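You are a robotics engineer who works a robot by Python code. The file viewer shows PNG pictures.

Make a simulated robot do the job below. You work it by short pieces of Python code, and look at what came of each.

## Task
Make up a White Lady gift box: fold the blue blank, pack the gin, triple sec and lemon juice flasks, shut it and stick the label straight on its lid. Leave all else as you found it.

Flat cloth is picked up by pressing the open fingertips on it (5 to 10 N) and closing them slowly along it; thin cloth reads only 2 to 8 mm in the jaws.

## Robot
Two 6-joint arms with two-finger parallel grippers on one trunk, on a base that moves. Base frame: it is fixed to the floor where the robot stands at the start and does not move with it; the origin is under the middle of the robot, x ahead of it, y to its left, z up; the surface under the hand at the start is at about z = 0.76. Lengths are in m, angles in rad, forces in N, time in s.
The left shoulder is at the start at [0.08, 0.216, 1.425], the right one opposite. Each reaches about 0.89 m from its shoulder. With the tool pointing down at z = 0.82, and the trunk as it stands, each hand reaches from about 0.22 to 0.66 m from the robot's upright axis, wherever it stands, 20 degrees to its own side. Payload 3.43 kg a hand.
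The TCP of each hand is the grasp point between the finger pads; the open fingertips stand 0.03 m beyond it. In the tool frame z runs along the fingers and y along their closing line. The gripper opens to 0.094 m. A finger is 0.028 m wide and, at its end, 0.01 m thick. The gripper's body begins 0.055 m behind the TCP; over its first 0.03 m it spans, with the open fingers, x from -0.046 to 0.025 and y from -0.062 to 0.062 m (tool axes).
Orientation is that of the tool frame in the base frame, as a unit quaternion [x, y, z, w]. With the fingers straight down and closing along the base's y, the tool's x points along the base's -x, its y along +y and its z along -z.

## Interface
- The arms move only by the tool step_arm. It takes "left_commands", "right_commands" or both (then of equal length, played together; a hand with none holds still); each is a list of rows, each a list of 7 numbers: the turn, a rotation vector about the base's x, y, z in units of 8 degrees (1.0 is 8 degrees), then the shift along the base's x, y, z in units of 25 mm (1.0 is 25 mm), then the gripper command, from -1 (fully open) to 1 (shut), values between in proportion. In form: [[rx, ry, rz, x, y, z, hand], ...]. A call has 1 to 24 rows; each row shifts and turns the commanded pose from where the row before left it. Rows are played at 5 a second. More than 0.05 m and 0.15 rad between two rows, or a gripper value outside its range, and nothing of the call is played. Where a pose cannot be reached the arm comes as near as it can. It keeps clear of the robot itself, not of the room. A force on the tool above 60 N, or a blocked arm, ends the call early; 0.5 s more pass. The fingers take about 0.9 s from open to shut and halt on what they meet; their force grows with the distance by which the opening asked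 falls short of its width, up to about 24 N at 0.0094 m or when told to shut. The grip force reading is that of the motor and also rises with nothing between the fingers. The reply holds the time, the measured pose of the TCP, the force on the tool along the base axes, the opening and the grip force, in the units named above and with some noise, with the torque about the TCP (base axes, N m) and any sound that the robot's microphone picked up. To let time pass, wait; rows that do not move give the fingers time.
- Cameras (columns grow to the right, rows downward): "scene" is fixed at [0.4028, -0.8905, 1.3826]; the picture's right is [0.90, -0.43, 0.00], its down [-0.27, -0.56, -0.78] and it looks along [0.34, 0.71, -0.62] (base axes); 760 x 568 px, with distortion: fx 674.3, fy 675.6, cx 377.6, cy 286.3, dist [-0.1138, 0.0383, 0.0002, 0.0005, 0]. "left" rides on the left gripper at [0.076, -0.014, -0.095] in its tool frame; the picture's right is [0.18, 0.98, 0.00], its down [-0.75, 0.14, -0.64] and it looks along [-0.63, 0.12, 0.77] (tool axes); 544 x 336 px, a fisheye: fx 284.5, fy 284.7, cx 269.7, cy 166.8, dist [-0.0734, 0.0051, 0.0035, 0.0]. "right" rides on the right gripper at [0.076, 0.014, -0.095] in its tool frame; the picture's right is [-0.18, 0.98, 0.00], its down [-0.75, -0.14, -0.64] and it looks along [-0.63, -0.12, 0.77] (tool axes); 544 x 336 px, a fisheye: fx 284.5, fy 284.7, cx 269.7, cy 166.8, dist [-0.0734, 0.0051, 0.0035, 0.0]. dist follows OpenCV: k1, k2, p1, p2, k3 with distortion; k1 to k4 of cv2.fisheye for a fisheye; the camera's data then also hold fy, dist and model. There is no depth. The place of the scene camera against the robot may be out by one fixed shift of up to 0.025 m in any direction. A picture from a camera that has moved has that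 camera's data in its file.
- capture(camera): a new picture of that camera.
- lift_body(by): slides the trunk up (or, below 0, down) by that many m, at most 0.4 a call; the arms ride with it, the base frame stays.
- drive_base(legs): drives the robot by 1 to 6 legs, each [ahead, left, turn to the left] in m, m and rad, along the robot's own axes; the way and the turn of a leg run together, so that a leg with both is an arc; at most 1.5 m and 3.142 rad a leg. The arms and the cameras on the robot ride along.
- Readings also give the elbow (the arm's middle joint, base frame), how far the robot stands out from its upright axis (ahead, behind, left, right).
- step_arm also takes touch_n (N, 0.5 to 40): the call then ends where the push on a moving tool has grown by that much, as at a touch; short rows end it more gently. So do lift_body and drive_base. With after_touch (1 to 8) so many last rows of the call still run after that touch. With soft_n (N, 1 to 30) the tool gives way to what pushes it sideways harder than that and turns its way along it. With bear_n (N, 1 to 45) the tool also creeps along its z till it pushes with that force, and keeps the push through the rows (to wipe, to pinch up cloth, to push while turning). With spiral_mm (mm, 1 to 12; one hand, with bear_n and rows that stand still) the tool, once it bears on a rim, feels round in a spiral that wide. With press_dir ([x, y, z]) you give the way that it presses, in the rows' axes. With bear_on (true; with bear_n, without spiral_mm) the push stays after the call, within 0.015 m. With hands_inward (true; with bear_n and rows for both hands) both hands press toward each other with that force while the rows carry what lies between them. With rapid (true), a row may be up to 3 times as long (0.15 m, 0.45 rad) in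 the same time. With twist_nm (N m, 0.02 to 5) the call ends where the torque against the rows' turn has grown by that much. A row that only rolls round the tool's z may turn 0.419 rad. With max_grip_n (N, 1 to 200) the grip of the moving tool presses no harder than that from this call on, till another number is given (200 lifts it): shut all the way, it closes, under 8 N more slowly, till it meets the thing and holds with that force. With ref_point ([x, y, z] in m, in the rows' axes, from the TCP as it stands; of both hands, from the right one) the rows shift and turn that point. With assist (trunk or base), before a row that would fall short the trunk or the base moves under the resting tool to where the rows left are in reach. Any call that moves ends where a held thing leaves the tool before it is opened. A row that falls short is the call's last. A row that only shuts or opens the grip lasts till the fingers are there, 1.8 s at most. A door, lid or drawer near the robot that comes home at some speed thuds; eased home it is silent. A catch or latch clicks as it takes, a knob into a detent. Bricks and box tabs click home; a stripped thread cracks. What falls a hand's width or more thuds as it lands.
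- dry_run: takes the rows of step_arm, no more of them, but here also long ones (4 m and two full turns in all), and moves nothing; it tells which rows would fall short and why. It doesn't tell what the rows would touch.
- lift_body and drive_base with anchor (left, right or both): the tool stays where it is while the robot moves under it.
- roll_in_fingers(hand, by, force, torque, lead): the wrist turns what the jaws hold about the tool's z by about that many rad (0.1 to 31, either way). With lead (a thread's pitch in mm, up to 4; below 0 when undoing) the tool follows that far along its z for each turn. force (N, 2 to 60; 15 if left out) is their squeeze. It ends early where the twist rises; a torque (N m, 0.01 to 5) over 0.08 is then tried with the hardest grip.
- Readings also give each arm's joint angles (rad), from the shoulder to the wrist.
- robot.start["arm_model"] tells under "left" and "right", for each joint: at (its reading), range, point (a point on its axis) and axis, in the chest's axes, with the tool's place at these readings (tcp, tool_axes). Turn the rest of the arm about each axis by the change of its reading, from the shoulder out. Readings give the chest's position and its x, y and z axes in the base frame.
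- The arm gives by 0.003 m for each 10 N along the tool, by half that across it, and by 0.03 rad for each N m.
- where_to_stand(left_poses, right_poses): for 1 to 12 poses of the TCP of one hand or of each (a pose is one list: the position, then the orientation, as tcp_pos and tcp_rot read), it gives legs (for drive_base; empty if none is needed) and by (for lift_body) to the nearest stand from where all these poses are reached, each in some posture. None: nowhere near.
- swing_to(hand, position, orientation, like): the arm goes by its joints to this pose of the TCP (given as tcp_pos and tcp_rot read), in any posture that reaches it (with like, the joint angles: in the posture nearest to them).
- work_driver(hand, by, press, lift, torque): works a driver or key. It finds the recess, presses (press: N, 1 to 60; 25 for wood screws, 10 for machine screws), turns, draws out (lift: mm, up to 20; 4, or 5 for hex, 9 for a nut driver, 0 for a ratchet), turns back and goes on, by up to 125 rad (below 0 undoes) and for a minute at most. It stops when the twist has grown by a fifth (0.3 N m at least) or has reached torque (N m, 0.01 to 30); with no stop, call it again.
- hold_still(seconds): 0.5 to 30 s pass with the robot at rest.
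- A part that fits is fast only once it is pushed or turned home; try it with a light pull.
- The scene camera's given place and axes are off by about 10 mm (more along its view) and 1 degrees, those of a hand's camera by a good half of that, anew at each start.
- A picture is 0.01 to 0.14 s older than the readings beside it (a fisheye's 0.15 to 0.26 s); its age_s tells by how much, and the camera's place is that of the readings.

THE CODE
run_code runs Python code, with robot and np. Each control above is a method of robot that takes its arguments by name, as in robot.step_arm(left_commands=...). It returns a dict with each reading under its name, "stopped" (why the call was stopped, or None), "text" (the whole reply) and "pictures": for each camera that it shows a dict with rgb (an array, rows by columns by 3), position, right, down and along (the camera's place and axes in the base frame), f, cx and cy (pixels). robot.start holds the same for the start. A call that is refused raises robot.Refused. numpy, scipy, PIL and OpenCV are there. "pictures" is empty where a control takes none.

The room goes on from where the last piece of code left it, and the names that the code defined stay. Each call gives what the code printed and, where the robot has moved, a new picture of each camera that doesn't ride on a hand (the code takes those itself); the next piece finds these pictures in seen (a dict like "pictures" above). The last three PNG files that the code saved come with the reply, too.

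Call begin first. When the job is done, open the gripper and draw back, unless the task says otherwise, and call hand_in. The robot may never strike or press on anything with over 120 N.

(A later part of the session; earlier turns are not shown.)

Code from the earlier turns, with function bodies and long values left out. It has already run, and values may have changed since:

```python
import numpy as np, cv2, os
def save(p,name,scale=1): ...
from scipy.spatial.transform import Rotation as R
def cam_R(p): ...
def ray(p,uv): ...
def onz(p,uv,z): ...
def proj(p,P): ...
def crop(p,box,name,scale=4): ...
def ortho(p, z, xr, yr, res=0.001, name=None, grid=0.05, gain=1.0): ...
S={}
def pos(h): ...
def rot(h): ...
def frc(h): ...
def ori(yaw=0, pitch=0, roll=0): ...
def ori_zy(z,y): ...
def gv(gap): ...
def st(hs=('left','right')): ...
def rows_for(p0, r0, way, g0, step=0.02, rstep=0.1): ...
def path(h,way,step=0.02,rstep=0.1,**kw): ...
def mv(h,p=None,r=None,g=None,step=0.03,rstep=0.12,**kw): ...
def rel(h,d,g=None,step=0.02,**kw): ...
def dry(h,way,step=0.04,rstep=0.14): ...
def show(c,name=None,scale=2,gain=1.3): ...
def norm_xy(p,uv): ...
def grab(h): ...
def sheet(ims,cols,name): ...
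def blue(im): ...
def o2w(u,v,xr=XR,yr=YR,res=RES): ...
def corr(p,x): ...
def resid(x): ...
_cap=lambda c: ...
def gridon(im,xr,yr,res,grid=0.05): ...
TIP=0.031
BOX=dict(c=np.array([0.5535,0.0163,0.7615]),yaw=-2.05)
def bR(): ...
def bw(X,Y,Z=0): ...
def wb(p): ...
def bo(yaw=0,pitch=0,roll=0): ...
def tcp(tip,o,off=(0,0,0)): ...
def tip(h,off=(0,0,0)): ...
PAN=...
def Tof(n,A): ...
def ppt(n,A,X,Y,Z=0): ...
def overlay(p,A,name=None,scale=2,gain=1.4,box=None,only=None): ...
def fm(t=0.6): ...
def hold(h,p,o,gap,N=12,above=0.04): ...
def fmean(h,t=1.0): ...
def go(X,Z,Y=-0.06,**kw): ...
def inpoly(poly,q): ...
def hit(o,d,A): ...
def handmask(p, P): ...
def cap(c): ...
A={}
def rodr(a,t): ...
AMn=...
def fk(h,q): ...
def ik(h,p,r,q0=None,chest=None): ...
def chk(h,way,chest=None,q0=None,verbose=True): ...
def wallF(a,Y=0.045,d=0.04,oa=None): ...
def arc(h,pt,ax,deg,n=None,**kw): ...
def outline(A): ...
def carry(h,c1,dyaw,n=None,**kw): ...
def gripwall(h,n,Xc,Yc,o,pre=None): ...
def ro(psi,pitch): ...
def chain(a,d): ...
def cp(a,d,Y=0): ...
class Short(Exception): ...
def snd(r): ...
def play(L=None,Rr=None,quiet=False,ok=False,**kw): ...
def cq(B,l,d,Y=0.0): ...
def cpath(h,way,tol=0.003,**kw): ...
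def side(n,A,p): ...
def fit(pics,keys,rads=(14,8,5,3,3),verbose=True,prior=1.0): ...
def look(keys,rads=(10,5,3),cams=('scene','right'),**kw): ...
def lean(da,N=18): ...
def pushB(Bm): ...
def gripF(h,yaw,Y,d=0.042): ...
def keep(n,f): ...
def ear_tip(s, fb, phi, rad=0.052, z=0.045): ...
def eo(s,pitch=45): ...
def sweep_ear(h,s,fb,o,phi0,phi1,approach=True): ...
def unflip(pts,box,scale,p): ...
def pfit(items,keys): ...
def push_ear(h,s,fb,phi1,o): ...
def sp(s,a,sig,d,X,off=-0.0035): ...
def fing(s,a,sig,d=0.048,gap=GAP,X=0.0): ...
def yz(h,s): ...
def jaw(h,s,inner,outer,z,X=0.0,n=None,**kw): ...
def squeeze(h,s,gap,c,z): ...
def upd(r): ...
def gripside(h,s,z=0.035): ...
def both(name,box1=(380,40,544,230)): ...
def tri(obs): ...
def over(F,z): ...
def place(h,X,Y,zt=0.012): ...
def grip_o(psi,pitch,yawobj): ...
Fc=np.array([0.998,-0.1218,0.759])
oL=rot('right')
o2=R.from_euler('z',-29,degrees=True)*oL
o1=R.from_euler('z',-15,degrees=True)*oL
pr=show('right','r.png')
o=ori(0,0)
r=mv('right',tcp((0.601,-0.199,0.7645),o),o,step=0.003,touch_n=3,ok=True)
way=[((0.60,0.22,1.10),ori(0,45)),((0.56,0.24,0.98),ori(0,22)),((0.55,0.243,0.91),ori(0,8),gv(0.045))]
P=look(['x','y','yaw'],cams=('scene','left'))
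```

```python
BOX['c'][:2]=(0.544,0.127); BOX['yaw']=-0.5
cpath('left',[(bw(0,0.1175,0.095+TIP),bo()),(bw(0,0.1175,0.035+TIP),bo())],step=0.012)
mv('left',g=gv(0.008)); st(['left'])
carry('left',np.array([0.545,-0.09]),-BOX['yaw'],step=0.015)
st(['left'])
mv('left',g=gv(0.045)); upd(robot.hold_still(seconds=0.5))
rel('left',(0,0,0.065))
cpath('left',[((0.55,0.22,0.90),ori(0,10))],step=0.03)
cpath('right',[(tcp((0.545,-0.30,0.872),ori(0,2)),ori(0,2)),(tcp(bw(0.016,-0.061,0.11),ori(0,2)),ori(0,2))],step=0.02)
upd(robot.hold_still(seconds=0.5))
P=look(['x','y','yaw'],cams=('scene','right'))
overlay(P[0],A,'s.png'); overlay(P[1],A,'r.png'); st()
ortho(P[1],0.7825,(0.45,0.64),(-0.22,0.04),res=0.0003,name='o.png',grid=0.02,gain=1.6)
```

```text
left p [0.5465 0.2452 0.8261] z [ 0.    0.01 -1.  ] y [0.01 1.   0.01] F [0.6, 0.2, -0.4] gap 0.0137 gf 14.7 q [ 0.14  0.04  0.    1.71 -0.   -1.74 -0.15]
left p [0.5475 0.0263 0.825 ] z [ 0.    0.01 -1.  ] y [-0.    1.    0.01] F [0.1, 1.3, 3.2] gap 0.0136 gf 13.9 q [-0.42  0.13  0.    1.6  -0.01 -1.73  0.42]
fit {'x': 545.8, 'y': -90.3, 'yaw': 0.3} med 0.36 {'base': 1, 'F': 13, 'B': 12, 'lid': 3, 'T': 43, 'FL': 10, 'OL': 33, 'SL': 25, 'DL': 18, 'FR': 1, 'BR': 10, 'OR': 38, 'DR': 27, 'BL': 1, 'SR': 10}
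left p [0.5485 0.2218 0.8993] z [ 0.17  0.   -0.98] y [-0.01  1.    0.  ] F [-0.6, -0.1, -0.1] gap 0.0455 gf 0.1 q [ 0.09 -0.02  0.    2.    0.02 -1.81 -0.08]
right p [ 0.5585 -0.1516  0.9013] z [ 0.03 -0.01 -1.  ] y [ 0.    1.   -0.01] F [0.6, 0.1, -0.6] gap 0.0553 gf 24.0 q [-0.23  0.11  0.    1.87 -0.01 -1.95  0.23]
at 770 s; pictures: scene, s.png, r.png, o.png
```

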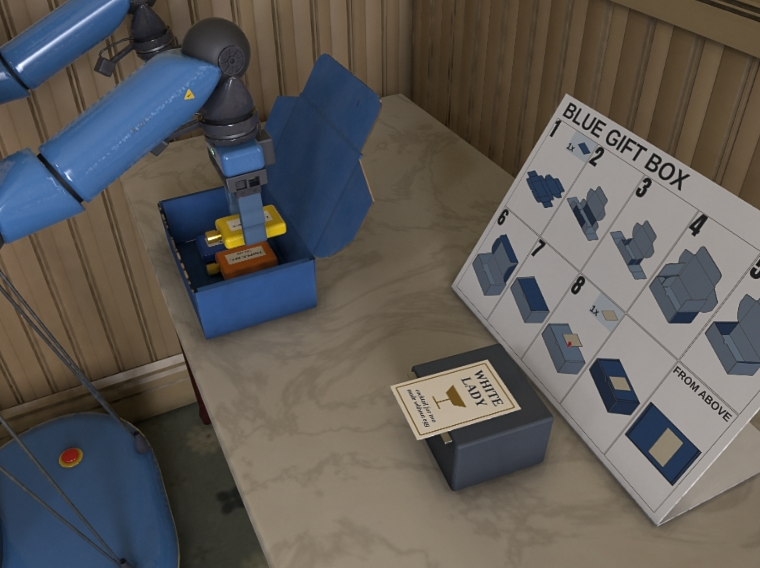

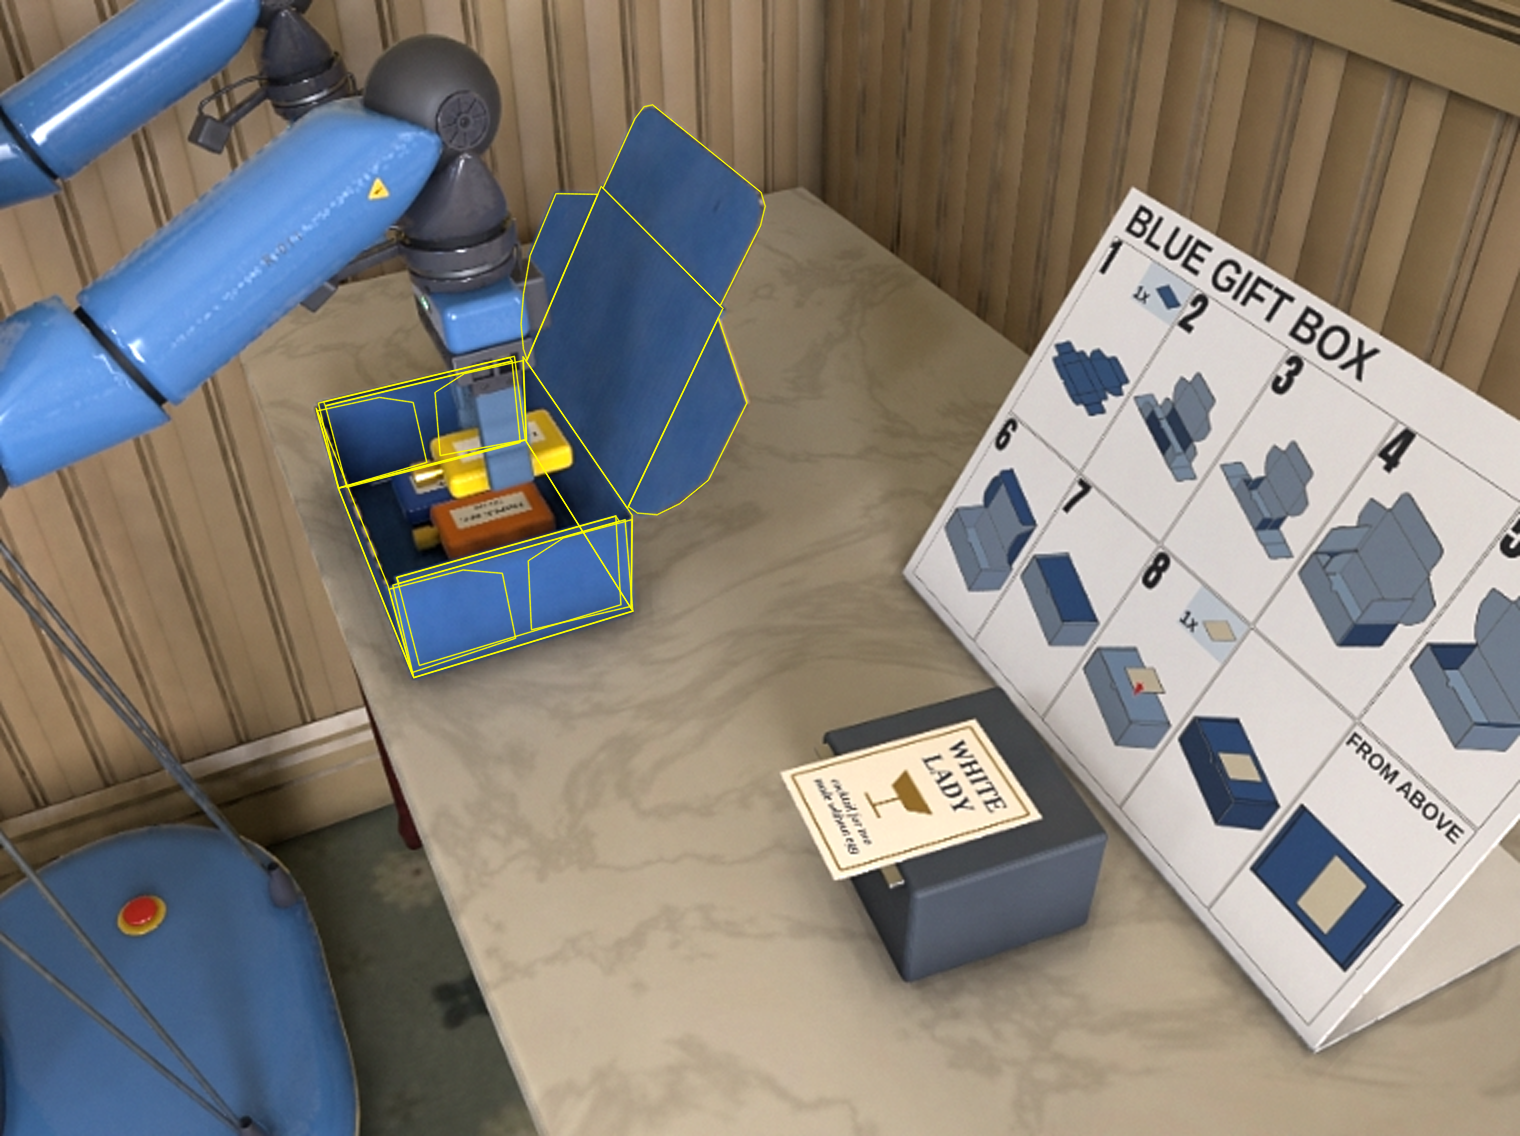

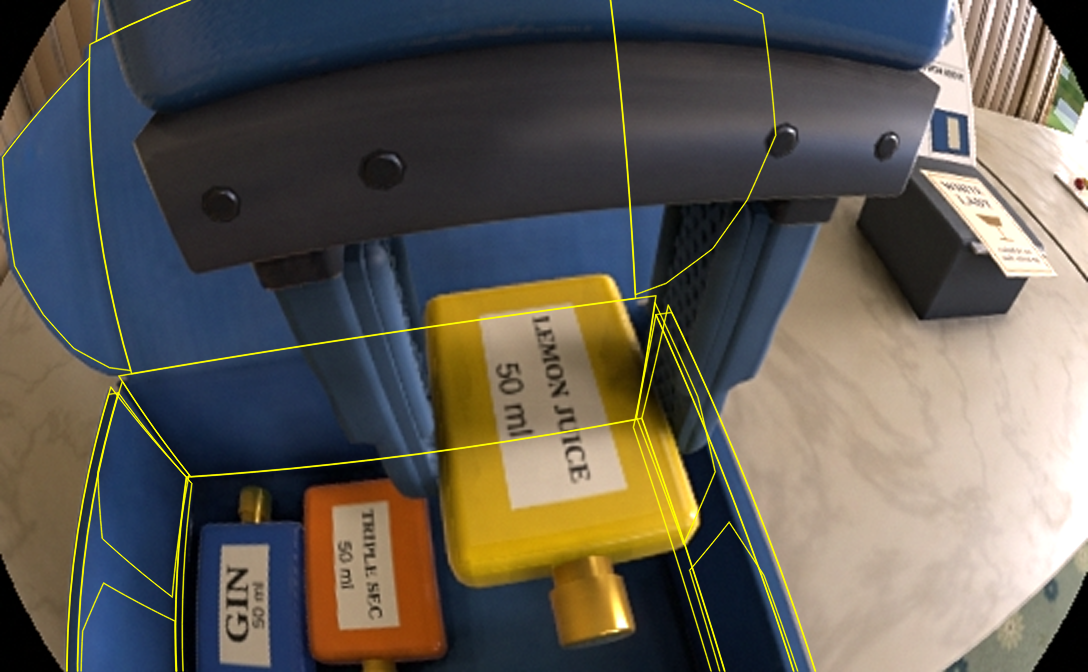

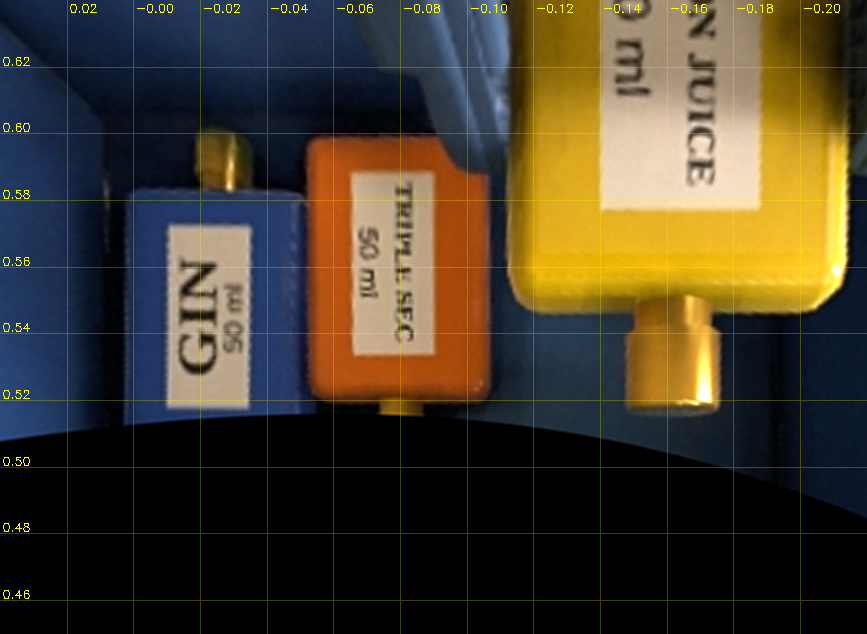

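```python
place('right',0.016,-0.060)
cpath('right',[(tcp(bw(0.0,-0.05,0.10),bo()),bo())],step=0.012)
cpath('right',[(tcp(bw(0.0,-0.03,0.125),bo(0,5)),bo(0,5),-1)],step=0.012)
upd(robot.hold_still(seconds=0.5))
P=look(['x','y','yaw'],cams=('scene','right'))
overlay(P[0],A,'s.png'); overlay(P[1],None,'r.png'); st()
```

```text
>> stopped in row 4 (right hand): the force on the tool changed by as much as was asked; the commanded pose now lies on the row's line, as far along as the tool got
down [ 0.0169 -0.0592  0.0069] [-1.1  0.1 -0.3]
right p [ 0.563  -0.1494  0.7986] z [-0.  0. -1.] y [-0.01  1.    0.  ] F [0.0, -0.2, 1.3] gap 0.0621 gf 0.0 q [-0.23  0.11  0.    1.54  0.   -1.66  0.22]
fit {'x': 546.0, 'y': -90.3, 'yaw': 0.2} med 0.38 {'base': 1, 'F': 14, 'B': 11, 'lid': 3, 'T': 43, 'FL': 10, 'BL': 2, 'OL': 37, 'SL': 30, 'DL': 29, 'FR': 2, 'BR': 10, 'OR': 40, 'DR': 27, 'SR': 11}
left p [0.5495 0.2219 0.9   ] z [ 0.17  0.   -0.98] y [-0.01  1.    0.  ] F [0.0, -0.5, -0.1] gap 0.0455 gf 0.1 q [ 0.09 -0.02  0.    2.    0.02 -1.81 -0.08]
right p [ 0.5444 -0.1202  0.9185] z [ 0.08  0.   -1.  ] y [-0.  1.  0.] F [-0.9, -0.1, 0.0] gap 0.0942 gf 0.0 q [-0.33  0.08  0.    1.95 -0.03 -1.95  0.32]
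at 782 s; pictures: scene, s.png, r.png
```

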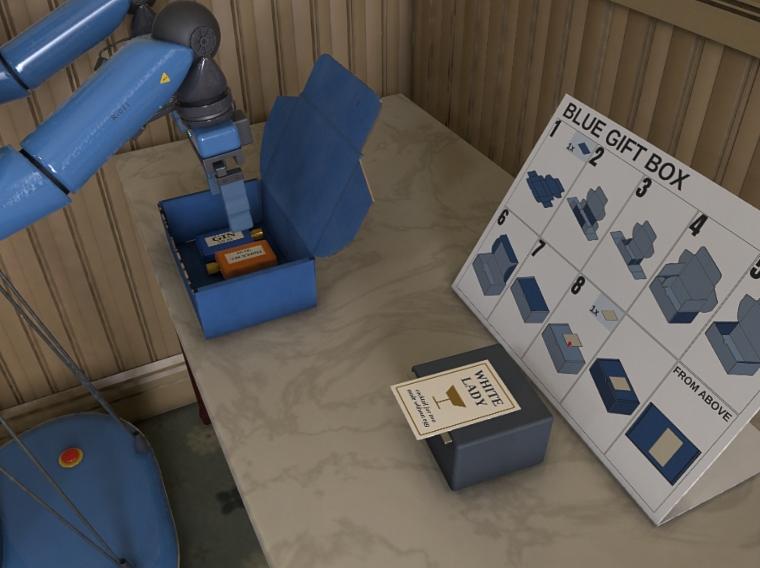

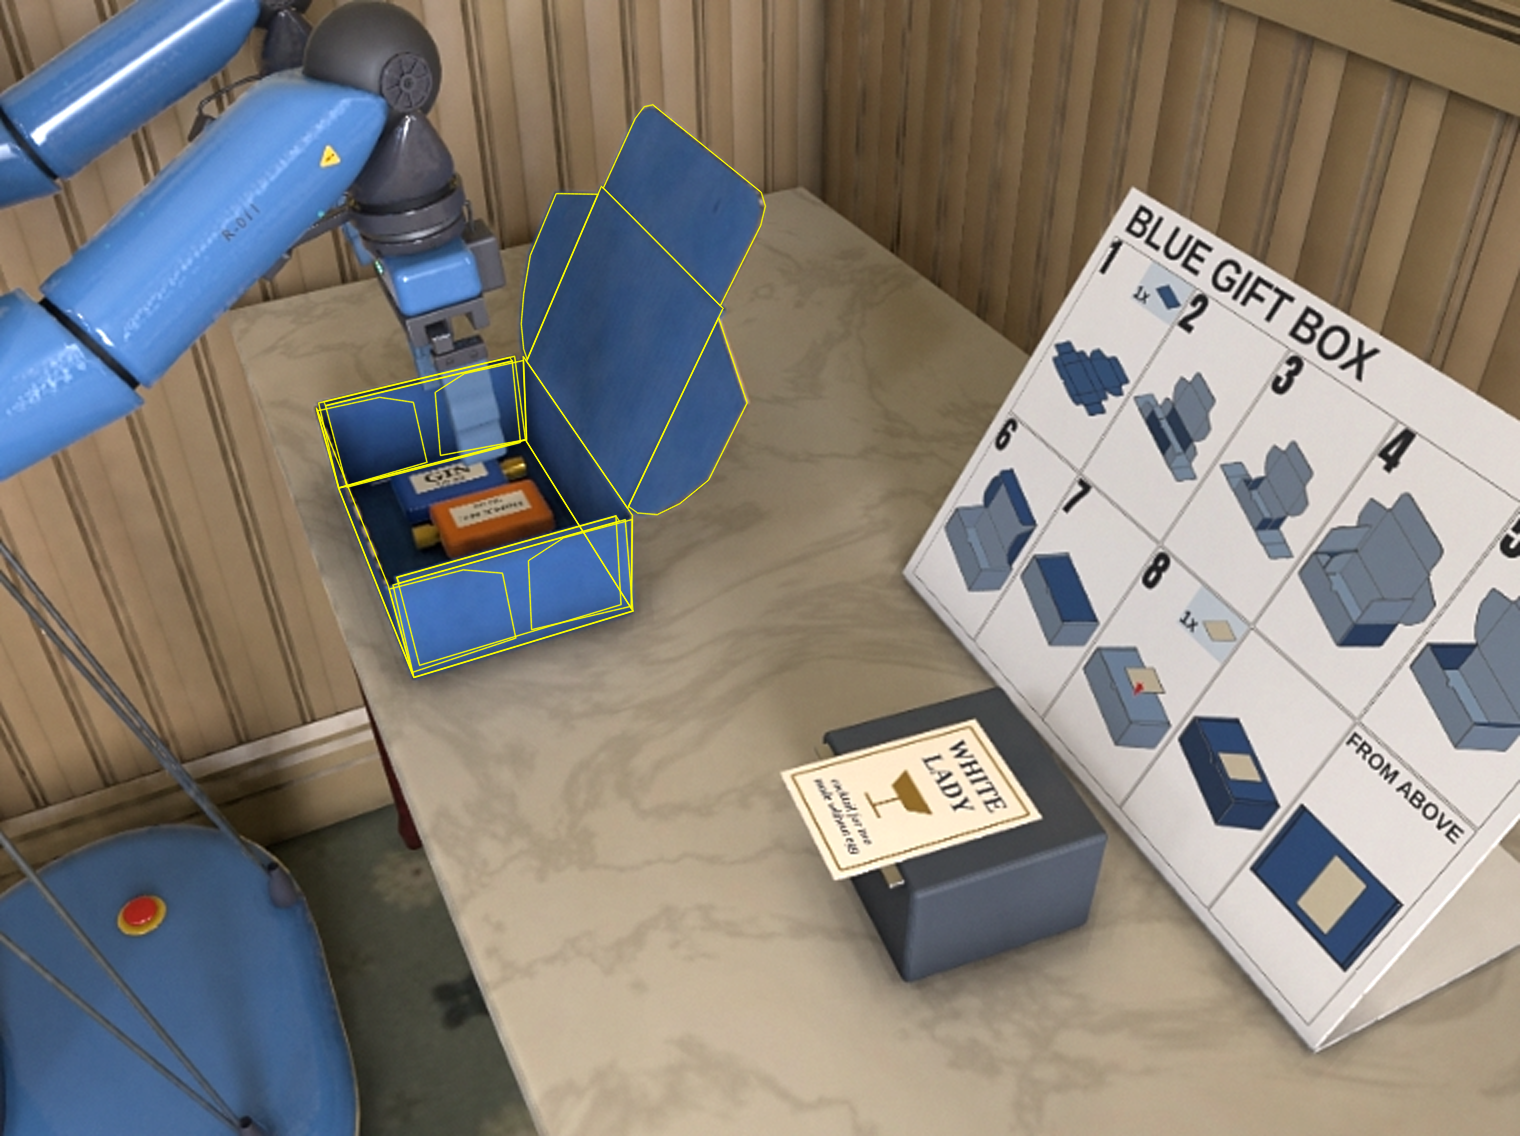

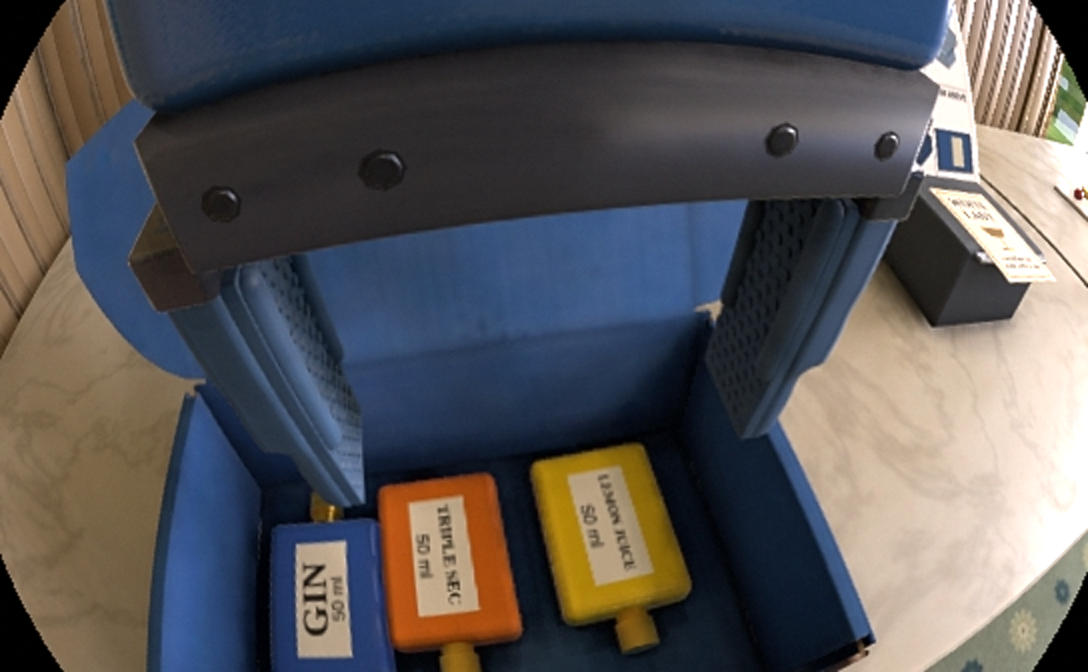

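```python
def boxpts(x0,x1,y0,y1,z0,z1,s=0.007):
    g=[np.linspace(a,b,max(2,int(abs(b-a)/s)+1)) for a,b in((x0,x1),(y0,y1),(z0,z1))]
    return np.stack(np.meshgrid(*g,indexing='ij'),-1).reshape(-1,3)
def handpts(h,gap):
    sy=0.014 if h=='right' else -0.014
    parts={}
    parts['f+']=np.r_[boxpts(-.014,.014,gap/2,gap/2+0.010,0.005,0.030,0.004),boxpts(-.014,.014,gap/2,gap/2+0.018,-0.055,0.005)]
    parts['f-']=parts['f+']*[1,-1,1]
    parts['body']=np.r_[boxpts(-0.046,0.025,-0.062,0.062,-0.085,-0.055,0.01),boxpts(-0.062,0.04,-0.05,0.05,-0.16,-0.085,0.012)]
    parts['cam']=boxpts(0.04,0.105,sy-0.022,sy+0.022,-0.125,-0.08,0.01)
    parts['wrist']=boxpts(-0.042,0.042,-0.042,0.042,-0.25,-0.16,0.015)
    return parts
def pdist(P,n,A):
    Rr,t=Tof(n,A); L=Rr.inv().apply(P-t); poly=np.array(PAN[n][3]); d2=np.full(len(L),9.); ins=np.zeros(len(L),bool)
    for i in range(len(poly)):
        a,b=poly[i],poly[(i+1)%len(poly)]; e=b-a; s=np.clip(((L[:,:2]-a)@e)/(e@e),0,1); d2=np.minimum(d2,((L[:,:2]-a-s[:,None]*e)**2).sum(1))
        with np.errstate(divide='ignore',invalid='ignore'):
            ins^=((a[1]>L[:,1])!=(b[1]>L[:,1]))&(L[:,0]<(b[0]-a[0])*(L[:,1]-a[1])/(b[1]-a[1])+a[0])
    return np.sqrt(np.where(ins,0,d2)+L[:,2]**2).min()
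def clear(h,p,o,gap,A,skip=(),top=3):
    out=[]
    for k,Q in handpts(h,gap).items():
        P=o.apply(Q)+p
        for n in ('F','B','lid','T','DL','DR','OL','OR'):
            if n in skip and k[0]=='f': continue
            out.append((pdist(P,n,A),k,n))
        out.append((P[:,2].min()-0.759,k,'table'))
        lo=np.array([0.585,-0.56,0.7]);hi=np.array([0.80,-0.395,0.845]); out.append((np.linalg.norm(np.maximum(0,np.maximum(lo-P,P-hi)),axis=1).min(),k,'disp'))
        out.append((0.39-P[:,1].max(),k,'wall'))
    out.sort(); return ' '.join('%s/%s %.3f'%(k,n,d) for d,k,n in out[:top])
def pgrip(n,A,X,Y,dirXY,flip=1):
    # tip centre on panel n at blank (X,Y); tool z along dirXY (blank coords); closing along the panel normal
    Rr,t=Tof(n,A); z=Rr.apply([dirXY[0],dirXY[1],0]); o=ori_zy(z,Rr.apply([0,0,flip]))
    return tcp(Rr.apply([X,Y,0])+t,o),o
A.setdefault('DL',0);A.setdefault('DR',0)
print(A)
for ang in (0,25,45):
  for flip in (1,-1):
    print('T grip ang',ang,'flip',flip)
    q=None
    for T in (0,50,97):
        A2=dict(A,T=T); a=np.radians(ang)
        p,o=pgrip('T',A2,0.335,-0.068,(-np.sin(a),np.cos(a)),flip)
        q,e,P=ik('right',p,o,q)
        print('  ',T,np.round(p,3),'x',np.round(o.apply([1,0,0]),2),np.round(q,2),'e %.3f'%e,'el',np.round(P[2],2),clear('right',p,o,0.007,A2,skip=('T',)))
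```

```text
{'F': 88, 'B': 85.5, 'lid': -24.7, 'T': np.float64(-1.2603045146756813), 'OR': 90, 'OL': 90, 'FR': 90, 'BR': 90, 'SR': 90, 'IR': 90, 'FL': 90, 'BL': 90, 'SL': 90, 'IL': 90, 'DL': 0, 'DR': 0}
T grip ang 0 flip 1
   0 [ 0.718 -0.189  0.996] x [-0.49 -0.   -0.87] [ 0.28  0.73  0.54  1.49 -1.84 -1.37] e 0.000 el [ 0.44 -0.31  1.12] cam/DR 0.004 f+/lid 0.019 f-/lid 0.019
   50 [ 0.69  -0.189  0.998] x [ 0.36  0.   -0.93] [ 0.29  0.57  0.83  1.52 -1.86 -2.11] e 0.000 el [ 0.4  -0.31  1.09] cam/DR 0.003 body/DR 0.015 f+/lid 0.019
   97 [ 0.672 -0.189  0.979] x [ 0.93  0.   -0.38] [ 0.3   0.52  0.87  1.51 -1.87 -2.95] e 0.000 el [ 0.38 -0.3   1.07] body/DR 0.000 cam/DR 0.012 f+/DR 0.016
T grip ang 0 flip -1
   0 [ 0.718 -0.189  0.996] x [0.49 0.   0.87] [ 0.28  0.73  0.54  1.49 -1.84  1.77] e 0.000 el [ 0.44 -0.31  1.13] body/DR 0.008 f-/lid 0.019 f+/lid 0.019
   50 [ 0.69  -0.189  0.998] x [-0.36 -0.    0.93] [ 0.29  0.57  0.83  1.52 -1.86  1.03] e 0.000 el [ 0.4  -0.31  1.09] body/DR 0.003 f-/lid 0.019 f+/lid 0.019
   97 [ 0.672 -0.189  0.979] x [-0.93 -0.    0.38] [ 0.3   0.52  0.87  1.51 -1.87  0.19] e 0.000 el [ 0.38 -0.3   1.07] body/DR 0.000 f-/DR 0.016 f-/lid 0.016
T grip ang 25 flip 1
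   0 [ 0.724 -0.186  1.007] x [-0.44 -0.42 -0.79] [ 0.22  0.82  0.65  1.12 -1.94 -1.29] e 0.000 el [ 0.46 -0.3   1.15] f+/lid 0.021 f-/lid 0.021 f+/DR 0.039
   50 [ 0.685 -0.186  1.01 ] x [ 0.32 -0.42 -0.85] [ 0.27  0.41  1.4   1.19 -1.76 -1.79] e 0.000 el [ 0.35 -0.29  1.05] f+/lid 0.021 f-/lid 0.021 cam/DR 0.035
   97 [ 0.659 -0.186  0.984] x [ 0.84 -0.42 -0.34] [ 0.32  0.18  1.49  1.4  -1.5  -2.67] e 0.000 el [ 0.28 -0.27  1.02] f+/lid 0.018 f-/lid 0.021 cam/DR 0.025
T grip ang 25 flip -1
   0 [ 0.724 -0.186  1.007] x [0.44 0.42 0.79] [ 0.22  0.82  0.65  1.12 -1.94  1.85] e 0.000 el [ 0.46 -0.3   1.15] f-/lid 0.021 f+/lid 0.021 f+/DR 0.039
   50 [ 0.685 -0.186  1.01 ] x [-0.32  0.42  0.85] [ 0.27  0.41  1.4   1.19 -1.76  1.35] e 0.000 el [ 0.35 -0.29  1.05] f-/lid 0.021 f+/lid 0.021 f-/DR 0.037
   97 [ 0.659 -0.186  0.984] x [-0.84  0.42  0.34] [ 0.32  0.18  1.49  1.4  -1.5   0.47] e 0.000 el [ 0.28 -0.27  1.02] f-/lid 0.018 body/DR 0.019 f+/lid 0.021
T grip ang 45 flip 1
   0 [ 0.728 -0.179  1.015] x [-0.34 -0.71 -0.62] [ 0.13  0.91  0.66  0.81 -1.98 -1.3 ] e 0.018 el [ 0.48 -0.28  1.18] f+/lid 0.024 f-/lid 0.024 body/T 0.040
   50 [ 0.682 -0.18   1.018] x [ 0.25 -0.71 -0.66] [ 0.19  0.35  1.68  0.86 -1.77 -1.61] e 0.000 el [ 0.34 -0.27  1.04] f+/lid 0.024 f-/lid 0.024 body/T 0.040
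   97 [ 0.651 -0.18   0.988] x [ 0.66 -0.7  -0.27] [ 0.25 -0.01  1.81  1.17 -1.17 -2.48] e 0.000 el [ 0.21 -0.25  1.01] f+/lid 0.021 f-/lid 0.024 f+/DR 0.037
T grip ang 45 flip -1
   0 [ 0.728 -0.179  1.015] x [0.34 0.71 0.62] [ 0.13  0.91  0.66  0.81 -1.98  1.85] e 0.018 el [ 0.48 -0.28  1.18] f-/lid 0.024 f+/lid 0.024 body/T 0.039
   50 [ 0.682 -0.18   1.018] x [-0.25  0.71  0.66] [ 0.19  0.35  1.68  0.86 -1.77  1.53] e 0.000 el [ 0.34 -0.27  1.04] f-/lid 0.024 f+/lid 0.024 body/T 0.039
   97 [ 0.651 -0.18   0.988] x [-0.66  0.7   0.27] [ 0.25 -0.01  1.81  1.17 -1.17  0.66] e 0.000 el [ 0.21 -0.25  1.01] f-/lid 0.021 f+/lid 0.024 f-/DR 0.037
at 782 s; pictures: none, as the robot has not moved
```

```python
a=np.radians(20)
pG,oG=pgrip('T',A,0.336,-0.068,(-np.sin(a),np.cos(a)),1)
zt=oG.apply([0,0,1])
pS=pG-0.055*zt
o1=ro(30,35)
way=[((0.56,-0.22,0.96),ro(10,20),gv(0.04)),((0.62,-0.32,1.0),ro(50,55)),((0.70,-0.30,1.015),oG),(pS,oG)]
chk('right',way+[(pG,oG)])
prev=(pos('right'),rot('right'))
for w in way:
    for s in (0.33,0.66,1):
        dv=(w[1]*prev[1].inv()).as_rotvec(); print(clear('right',prev[0]*(1-s)+np.array(w[0])*s,R.from_rotvec(dv*s)*prev[1],0.06,A))
    prev=(np.array(w[0]),w[1])
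print(AMn['right']['rng'])
```

```text
[ 0.56 -0.22  0.96] q [-0.03 -0.03  2.18  0.05 -1.81 -0.13] err 0.000 elbow [ 0.21 -0.24  1.01] wrist [ 0.49 -0.23  1.15]
[ 0.62 -0.32  1.  ] q [ 0.56  0.15  1.86  0.96 -1.71 -1.14] err 0.000 elbow [ 0.25 -0.29  1.02] wrist [ 0.51 -0.45  1.12]
[ 0.7   -0.3    1.015] q [ 0.43  0.92  0.43  1.09 -1.98 -1.45] err 0.031 elbow [ 0.46 -0.37  1.18] wrist [ 0.74 -0.49  1.08]
[ 0.734 -0.238  1.021] q [ 0.31  1.04  0.23  1.1  -1.91 -1.5 ] err 0.012 elbow [ 0.49 -0.34  1.22] wrist [ 0.77 -0.43  1.09]
[ 0.724 -0.187  1.005] q [ 0.23  0.82  0.6   1.19 -1.92 -1.3 ] err 0.000 elbow [ 0.46 -0.31  1.15] wrist [ 0.76 -0.38  1.07]
f-/OR 0.064 f-/lid 0.084 f-/DR 0.084
f-/OR 0.075 f-/DR 0.083 f-/lid 0.085
f-/DR 0.083 f+/OR 0.091 f+/lid 0.093
f-/DR 0.065 f+/DR 0.090 f+/lid 0.091
f-/DR 0.061 f+/DR 0.088 f+/lid 0.098
f-/DR 0.075 f+/DR 0.087 f+/lid 0.116
f-/DR 0.055 f+/DR 0.078 f-/lid 0.104
f-/DR 0.045 f+/DR 0.073 f-/T 0.088
f-/DR 0.049 f-/T 0.073 f+/DR 0.075
f-/DR 0.050 f-/T 0.054 f-/lid 0.064
f-/T 0.038 f+/T 0.050 f-/DR 0.053
f-/T 0.033 f+/T 0.033 f-/lid 0.052
[[-1.8675   1.8675 ]
 [-1.15192  2.16421]
 [ 0.03491  2.56563]
 [-2.86234  2.86234]
 [-2.00713  2.00713]
 [-3.00197  3.00197]]
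at 782 s; pictures: none, as the robot has not moved
```

```python
for ch in [(0.14,-0.024,1.372),(0.14,-0.06,1.372),(0.14,-0.06,1.35)]:
    print(ch)
    way=[((0.62,-0.30,1.0),ro(45,50)),((0.70,-0.27,1.015),oG),(pS,oG),(pG,oG)]
    for T in (50,100): way.append(pgrip('T',dict(A,T=T),0.336,-0.068,(-np.sin(a),np.cos(a)),1))
    chk('right',way,chest=ch)
    chk('left',[(bw(0,0.1175,0.095+TIP),bo(0,4)),(bw(0,0.1175,0.035+TIP),bo())],chest=ch)
for h,n,s in(('right','DR',-1),('left','DL',1)):
  for b in (10,25):
    for flip in (s,):
      print(h,b,flip); q=None
      for th in (0,45,90,126):
        A2=dict(A,T=65); A2[n]=th; br=np.radians(b)
        if h=='left': A2['DR']=92
        p,o=pgrip(n,A2,0.238,s*(0.109+0.032),(-np.sin(br),-s*np.cos(br)),-flip)
        q,e,P=ik(h,p,o,q,chest=(0.14,-0.06,1.372))
        print('  ',th,np.round(p,3),'x',np.round(o.apply([1,0,0]),2),np.round(q,2),'e %.3f'%e,'el',np.round(P[2],2),clear(h,p,o,0.007,A2,skip=(n,)))
```

```text
(0.14, -0.024, 1.372)
[ 0.62 -0.3   1.  ] q [ 0.53  0.01  2.07  0.85 -1.72 -1.03] err 0.000 elbow [ 0.25 -0.26  1.01] wrist [ 0.51 -0.41  1.13]
[ 0.7   -0.27   1.015] q [ 0.41  0.64  0.97  1.23 -1.98 -1.17] err 0.063 elbow [ 0.44 -0.34  1.1 ] wrist [ 0.74 -0.47  1.08]
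[ 0.734 -0.238  1.021] q [ 0.34  0.72  0.84  1.22 -1.98 -1.19] err 0.031 elbow [ 0.47 -0.33  1.12] wrist [ 0.77 -0.43  1.08]
[ 0.724 -0.187  1.005] q [ 0.25  0.62  0.97  1.25 -1.98 -1.14] err 0.006 elbow [ 0.45 -0.3   1.1 ] wrist [ 0.76 -0.38  1.07]
[ 0.686 -0.187  1.008] q [ 0.31  0.31  1.49  1.29 -1.81 -1.79] err 0.000 elbow [ 0.36 -0.28  1.04] wrist [ 0.66 -0.38  1.07]
[ 0.66  -0.187  0.982] q [ 0.36  0.12  1.53  1.46 -1.61 -2.75] err 0.000 elbow [ 0.3  -0.27  1.02] wrist [ 0.59 -0.38  1.  ]
[0.545 0.027 0.887] q [-0.49  0.02  1.93 -0.03 -1.88  0.48] err 0.000 elbow [0.26 0.17 1.01] wrist [0.53 0.03 1.09]
[0.545 0.027 0.827] q [-0.47  0.02  1.73  0.   -1.75  0.47] err 0.000 elbow [0.26 0.17 1.01] wrist [0.55 0.03 1.03]
(0.14, -0.06, 1.372)
[ 0.62 -0.3   1.  ] q [ 0.44 -0.04  2.12  0.81 -1.66 -0.97] err 0.000 elbow [ 0.24 -0.29  1.01] wrist [ 0.51 -0.41  1.13]
[ 0.7   -0.27   1.015] q [ 0.35  0.58  1.06  1.27 -1.98 -1.11] err 0.046 elbow [ 0.44 -0.35  1.09] wrist [ 0.74 -0.46  1.08]
[ 0.734 -0.238  1.021] q [ 0.27  0.67  0.93  1.25 -1.98 -1.13] err 0.015 elbow [ 0.46 -0.34  1.11] wrist [ 0.77 -0.43  1.08]
[ 0.724 -0.187  1.005] q [ 0.19  0.59  1.02  1.26 -1.94 -1.09] err 0.000 elbow [ 0.45 -0.32  1.09] wrist [ 0.76 -0.38  1.07]
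[ 0.686 -0.187  1.008] q [ 0.23  0.28  1.53  1.28 -1.75 -1.76] err 0.000 elbow [ 0.35 -0.31  1.03] wrist [ 0.66 -0.38  1.07]
[ 0.66  -0.187  0.982] q [ 0.27  0.09  1.57  1.45 -1.53 -2.73] err 0.000 elbow [ 0.29 -0.29  1.01] wrist [ 0.59 -0.38  1.  ]
[0.545 0.027 0.887] q [-0.39 -0.02  1.97 -0.03 -1.88  0.39] err 0.000 elbow [0.25 0.14 1.01] wrist [0.53 0.03 1.09]
[0.545 0.027 0.827] q [-0.38 -0.02  1.77  0.   -1.76  0.38] err 0.000 elbow [0.25 0.14 1.01] wrist [0.55 0.03 1.03]
(0.14, -0.06, 1.35)
[ 0.62 -0.3   1.  ] q [ 0.44 -0.01  2.16  0.81 -1.71 -0.91] err 0.000 elbow [ 0.25 -0.29  0.99] wrist [ 0.51 -0.41  1.13]
[ 0.7   -0.27   1.015] q [ 0.35  0.58  1.13  1.31 -1.98 -1.03] err 0.053 elbow [ 0.44 -0.35  1.07] wrist [ 0.74 -0.46  1.08]
[ 0.734 -0.238  1.021] q [ 0.28  0.66  1.01  1.29 -1.98 -1.05] err 0.023 elbow [ 0.46 -0.34  1.09] wrist [ 0.77 -0.43  1.08]
[ 0.724 -0.187  1.005] q [ 0.19  0.58  1.1   1.29 -1.96 -1.02] err 0.000 elbow [ 0.45 -0.32  1.07] wrist [ 0.76 -0.38  1.07]
[ 0.686 -0.187  1.008] q [ 0.23  0.29  1.58  1.29 -1.76 -1.7 ] err 0.000 elbow [ 0.36 -0.31  1.01] wrist [ 0.66 -0.38  1.07]
[ 0.66  -0.187  0.982] q [ 0.27  0.09  1.63  1.45 -1.53 -2.67] err 0.000 elbow [ 0.29 -0.29  0.99] wrist [ 0.59 -0.38  1.  ]
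[0.545 0.027 0.887] q [-0.39 -0.01  2.02 -0.03 -1.95  0.38] err 0.000 elbow [0.25 0.14 0.99] wrist [0.53 0.03 1.09]
[0.545 0.027 0.827] q [-0.38 -0.01  1.84  0.   -1.83  0.38] err 0.000 elbow [0.25 0.14 0.99] wrist [0.55 0.03 1.03]
right 10 -1
   0 [ 0.673 -0.261  0.916] x [-0.48 -0.18 -0.86] [ 0.38  0.53  0.72  1.26 -1.96 -1.46] e 0.000 el [ 0.42 -0.36  1.08] cam/disp 0.000 f-/lid 0.031 f+/lid 0.031
   45 [ 0.634 -0.243  0.937] x [-0.59 -0.13 -0.8 ] [ 0.34 -0.08  1.86  1.   -1.42 -0.83] e 0.000 el [ 0.23 -0.28  1.01] f+/lid 0.031 f-/lid 0.031 body/DR 0.046
   90 [ 0.618 -0.199  0.946] x [-0.63 -0.   -0.77] [-0.31 -0.27  2.16 -0.27 -1.04  0.34] e 0.000 el [ 0.16 -0.29  1.01] f+/lid 0.031 f-/lid 0.031 body/DR 0.046
   126 [ 0.629 -0.162  0.94 ] x [-0.6   0.1  -0.79] [-0.69  0.03  1.78 -0.99 -1.59  0.95] e 0.000 el [ 0.26 -0.24  1.01] f+/lid 0.017 body/T 0.020 f-/lid 0.027
right 25 -1
   0 [ 0.677 -0.259  0.922] x [-0.44 -0.42 -0.79] [ 0.33  0.54  0.88  1.07 -1.98 -1.39] e 0.014 el [ 0.43 -0.35  1.08] cam/disp 0.026 f-/lid 0.027 f+/lid 0.027
   45 [ 0.64  -0.241  0.943] x [-0.7  -0.3  -0.65] [ 0.27  0.04  1.88  0.8  -1.64 -0.68] e 0.000 el [ 0.27 -0.29  1.01] f+/lid 0.027 f-/lid 0.027 body/DR 0.040
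   90 [ 0.624 -0.199  0.952] x [-0.81 -0.   -0.58] [-0.26 -0.12  2.16 -0.15 -1.43  0.23] e 0.000 el [ 0.21 -0.28  1.01] f+/lid 0.027 f-/lid 0.027 body/T 0.031
   126 [ 0.634 -0.164  0.946] x [-0.74  0.25 -0.62] [-0.6   0.13  1.8  -0.77 -1.77  0.82] e 0.000 el [ 0.29 -0.23  1.02] body/T 0.001 f+/lid 0.014 f-/lid 0.024
left 10 1
   0 [0.672 0.082 0.916] x [-0.48  0.17 -0.86] [ 0.27  0.44  0.89  1.33 -1.87 -1.36] e 0.000 el [0.4  0.2  1.06] f+/lid 0.031 f-/lid 0.031 body/DL 0.046
   45 [0.633 0.063 0.937] x [-0.59  0.12 -0.8 ] [ 0.16 -0.13  1.91  0.94 -1.27 -0.72] e 0.000 el [0.21 0.15 1.01] f-/lid 0.031 f+/lid 0.031 body/DL 0.046
   90 [0.617 0.019 0.946] x [-0.63 -0.   -0.77] [-0.52 -0.2   2.1  -0.45 -1.12  0.56] e 0.000 el [0.19 0.17 1.01] f-/lid 0.031 f+/lid 0.031 body/DL 0.046
   126 [ 0.628 -0.018  0.94 ] x [-0.6  -0.1  -0.79] [-0.8   0.15  1.64 -1.01 -1.68  1.04] e 0.000 el [0.28 0.09 1.02] f-/lid 0.017 body/T 0.020 f+/lid 0.027
left 25 1
   0 [0.675 0.079 0.922] x [-0.44  0.42 -0.79] [ 0.22  0.47  1.    1.12 -1.93 -1.28] e 0.000 el [0.41 0.2  1.07] f+/lid 0.027 f-/lid 0.027 body/DL 0.040
   45 [0.638 0.062 0.943] x [-0.7   0.3  -0.65] [ 0.11 -0.    1.92  0.74 -1.53 -0.56] e 0.000 el [0.26 0.16 1.01] f-/lid 0.027 f+/lid 0.027 body/DL 0.040
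   90 [0.623 0.019 0.952] x [-0.81 -0.   -0.58] [-0.45 -0.06  2.1  -0.26 -1.47  0.41] e 0.000 el [0.23 0.15 1.01] f-/lid 0.027 f+/lid 0.027 body/T 0.031
   126 [ 0.633 -0.016  0.946] x [-0.74 -0.25 -0.62] [-0.71  0.23  1.67 -0.79 -1.83  0.93] e 0.000 el [0.31 0.08 1.03] body/T 0.001 f-/lid 0.014 f+/lid 0.024
at 782 s; pictures: none, as the robot has not moved
```

```python
import copy
B0=copy.deepcopy(BOX)
for c,yw in (((0.555,-0.05),-18),):
    BOX['c']=np.r_[c,0.7607]; BOX['yaw']=yw
    print('==',c,yw, 'corners',np.round([bw(-0.077,-0.12),bw(-0.077,0.12)],3))
    a=np.radians(22); q=None
    pG,oG=pgrip('T',A,0.336,-0.068,(-np.sin(a),np.cos(a)),1); zt=oG.apply([0,0,1])
    way=[(pG-0.06*zt,oG),(pG,oG)]+[pgrip('T',dict(A,T=T),0.336,-0.068,(-np.sin(a),np.cos(a)),1) for T in (50,100)]
    way.append((way[-1][0]-0.06*way[-1][1].apply([0,0,1]),way[-1][1]))
    chk('right',way)
    chk('left',[(bw(0,0.1175,0.095+TIP),bo(0,4)),(bw(0,0.1175,0.035+TIP),bo())])
    h,n,s='right','DR',-1; b=12; br=np.radians(b); q=None
    for th in (-1,0,45,90,126):
        A2=dict(A,T=65); A2[n]=th
        p,o=pgrip(n,A2,0.236,s*(0.109+0.032),(-np.sin(br),-s*np.cos(br)),1)
        if th==-1: p=p-0.055*o.apply([0,0,1])
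        q,e,P=ik(h,p,o,q)
        print('  ',th,np.round(p,3),np.round(q,2),'e %.3f'%e,'el',np.round(P[2],2),'wr',np.round(P[4],2),clear(h,p,o,0.007,A2,skip=(n,)))
BOX.update(B0)
```

```text
== (0.555, -0.05) -18 corners [[ 0.445 -0.14   0.761]
 [ 0.519  0.088  0.761]]
[ 0.688 -0.253  1.025] q [ 0.4   0.51  1.23  1.28 -1.9  -0.93] err 0.000 elbow [ 0.37 -0.32  1.07] wrist [ 0.67 -0.45  1.09]
[ 0.695 -0.197  1.006] q [ 0.29  0.47  1.24  1.26 -1.79 -0.93] err 0.000 elbow [ 0.37 -0.3   1.06] wrist [ 0.67 -0.39  1.07]
[ 0.658 -0.185  1.009] q [ 0.29  0.17  1.71  1.18 -1.53 -1.61] err 0.000 elbow [ 0.27 -0.27  1.02] wrist [ 0.57 -0.36  1.08]
[ 0.632 -0.177  0.982] q [ 0.28 -0.05  1.73  1.39 -1.2  -2.65] err 0.000 elbow [ 0.2  -0.25  1.01] wrist [ 0.5  -0.34  1.01]
[ 0.595 -0.223  0.989] q [ 0.46 -0.1   1.81  1.41 -1.37 -2.66] err 0.000 elbow [ 0.18 -0.24  1.01] wrist [ 0.47 -0.38  1.01]
[0.591 0.062 0.887] q [-0.3   0.19  1.71  0.   -1.83 -0.01] err 0.000 elbow [0.28 0.16 1.02] wrist [0.58 0.07 1.09]
[0.591 0.062 0.827] q [-0.3   0.21  1.5   0.   -1.71 -0.01] err 0.000 elbow [0.29 0.16 1.02] wrist [0.59 0.06 1.03]
   -1 [ 0.612 -0.305  0.924] [ 0.59  0.37  1.03  1.32 -1.92 -1.29] e 0.000 el [ 0.32 -0.33  1.05] wr [ 0.57 -0.5   0.96] cam/disp 0.031 body/disp 0.035 wrist/disp 0.050
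   0 [ 0.622 -0.252  0.915] [ 0.48  0.3   1.12  1.34 -1.8  -1.25] e 0.000 el [ 0.31 -0.31  1.04] wr [ 0.58 -0.45  0.95] f-/lid 0.030 f+/lid 0.030 body/disp 0.035
   45 [ 0.591 -0.223  0.936] [ 0.31 -0.2   1.99  0.84 -1.18 -0.6 ] e 0.000 el [ 0.15 -0.23  1.01] wr [ 0.45 -0.33  1.04] f+/lid 0.030 f-/lid 0.030 body/DR 0.045
   90 [ 0.589 -0.176  0.945] [-0.4  -0.17  2.09 -0.55 -1.25  0.71] e 0.000 el [ 0.16 -0.25  1.01] wr [ 0.44 -0.13  1.08] f+/lid 0.030 f-/lid 0.030 body/DR 0.045
   126 [ 0.611 -0.144  0.939] [-0.61  0.21  1.57 -0.99 -1.79  1.1 ] e 0.000 el [ 0.27 -0.18  1.02] wr [0.53 0.01 1.06] f+/lid 0.016 body/T 0.018 f-/lid 0.026
at 782 s; pictures: none, as the robot has not moved
```

```python
cpath('right',[((0.55,-0.24,0.95),ro(10,22),gv(0.04)),((0.55,-0.30,0.98),ro(35,45))],step=0.025)
cpath('left',[((0.548,0.10,0.90),ori(0,6)),(bw(0,0.1175,0.098+TIP),bo(0,2)),(bw(0,0.1175,0.035+TIP),bo())],step=0.015)
mv('left',g=gv(0.008)); st(['left'])
carry('left',np.array([0.565,-0.05]),-18-BOX['yaw'],step=0.012)
st(['left'])
a=np.radians(22)
pG,oG=pgrip('T',A,0.336,-0.068,(-np.sin(a),np.cos(a)),1); zt=oG.apply([0,0,1])
cpath('right',[((0.63,-0.30,1.02),ro(60,62)),(pG-0.075*zt,oG)],step=0.025)
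upd(robot.hold_still(seconds=0.6))
P=look(['x','y','yaw','lid','T'],cams=('scene','right'))
overlay(P[0],A,'s.png'); overlay(P[1],A,'r.png'); st()
```

```text
left p [0.5442 0.0266 0.8238] z [ 0.   -0.01 -1.  ] y [-0.01  1.   -0.01] F [0.0, -0.2, 0.7] gap 0.0137 gf 15.5 q [-0.42  0.12  0.    1.6   0.   -1.72  0.43]
left p [0.6003 0.0618 0.8254] z [-0. -0. -1.] y [ 0.31  0.95 -0.  ] F [-0.6, -0.8, 0.4] gap 0.0137 gf 15.4 q [-0.3   0.24  0.    1.46  0.   -1.69 -0.01]
fit {'x': 565.4, 'y': -51.1, 'yaw': -17.8, 'lid': -24.8, 'T': -1.2} med 0.2 {'base': 1, 'F': 18, 'B': 11, 'lid': 8, 'T': 55, 'DL': 38, 'FR': 10, 'BR': 10, 'OR': 31, 'DR': 13}
left p [0.6005 0.0611 0.8244] z [-0. -0. -1.] y [ 0.31  0.95 -0.  ] F [0.1, 0.2, -1.1] gap 0.0137 gf 15.7 q [-0.3   0.24  0.    1.45  0.   -1.69 -0.01]
right p [ 0.6962 -0.2671  1.0289] z [ 0.11  0.94 -0.33] y [-0.82  0.27  0.5 ] F [-0.3, 0.1, -0.3] gap 0.04 gf 0.1 q [ 0.42  0.55  0.    1.18  1.27 -1.9  -0.95]
at 795 s; pictures: scene, s.png, r.png
```

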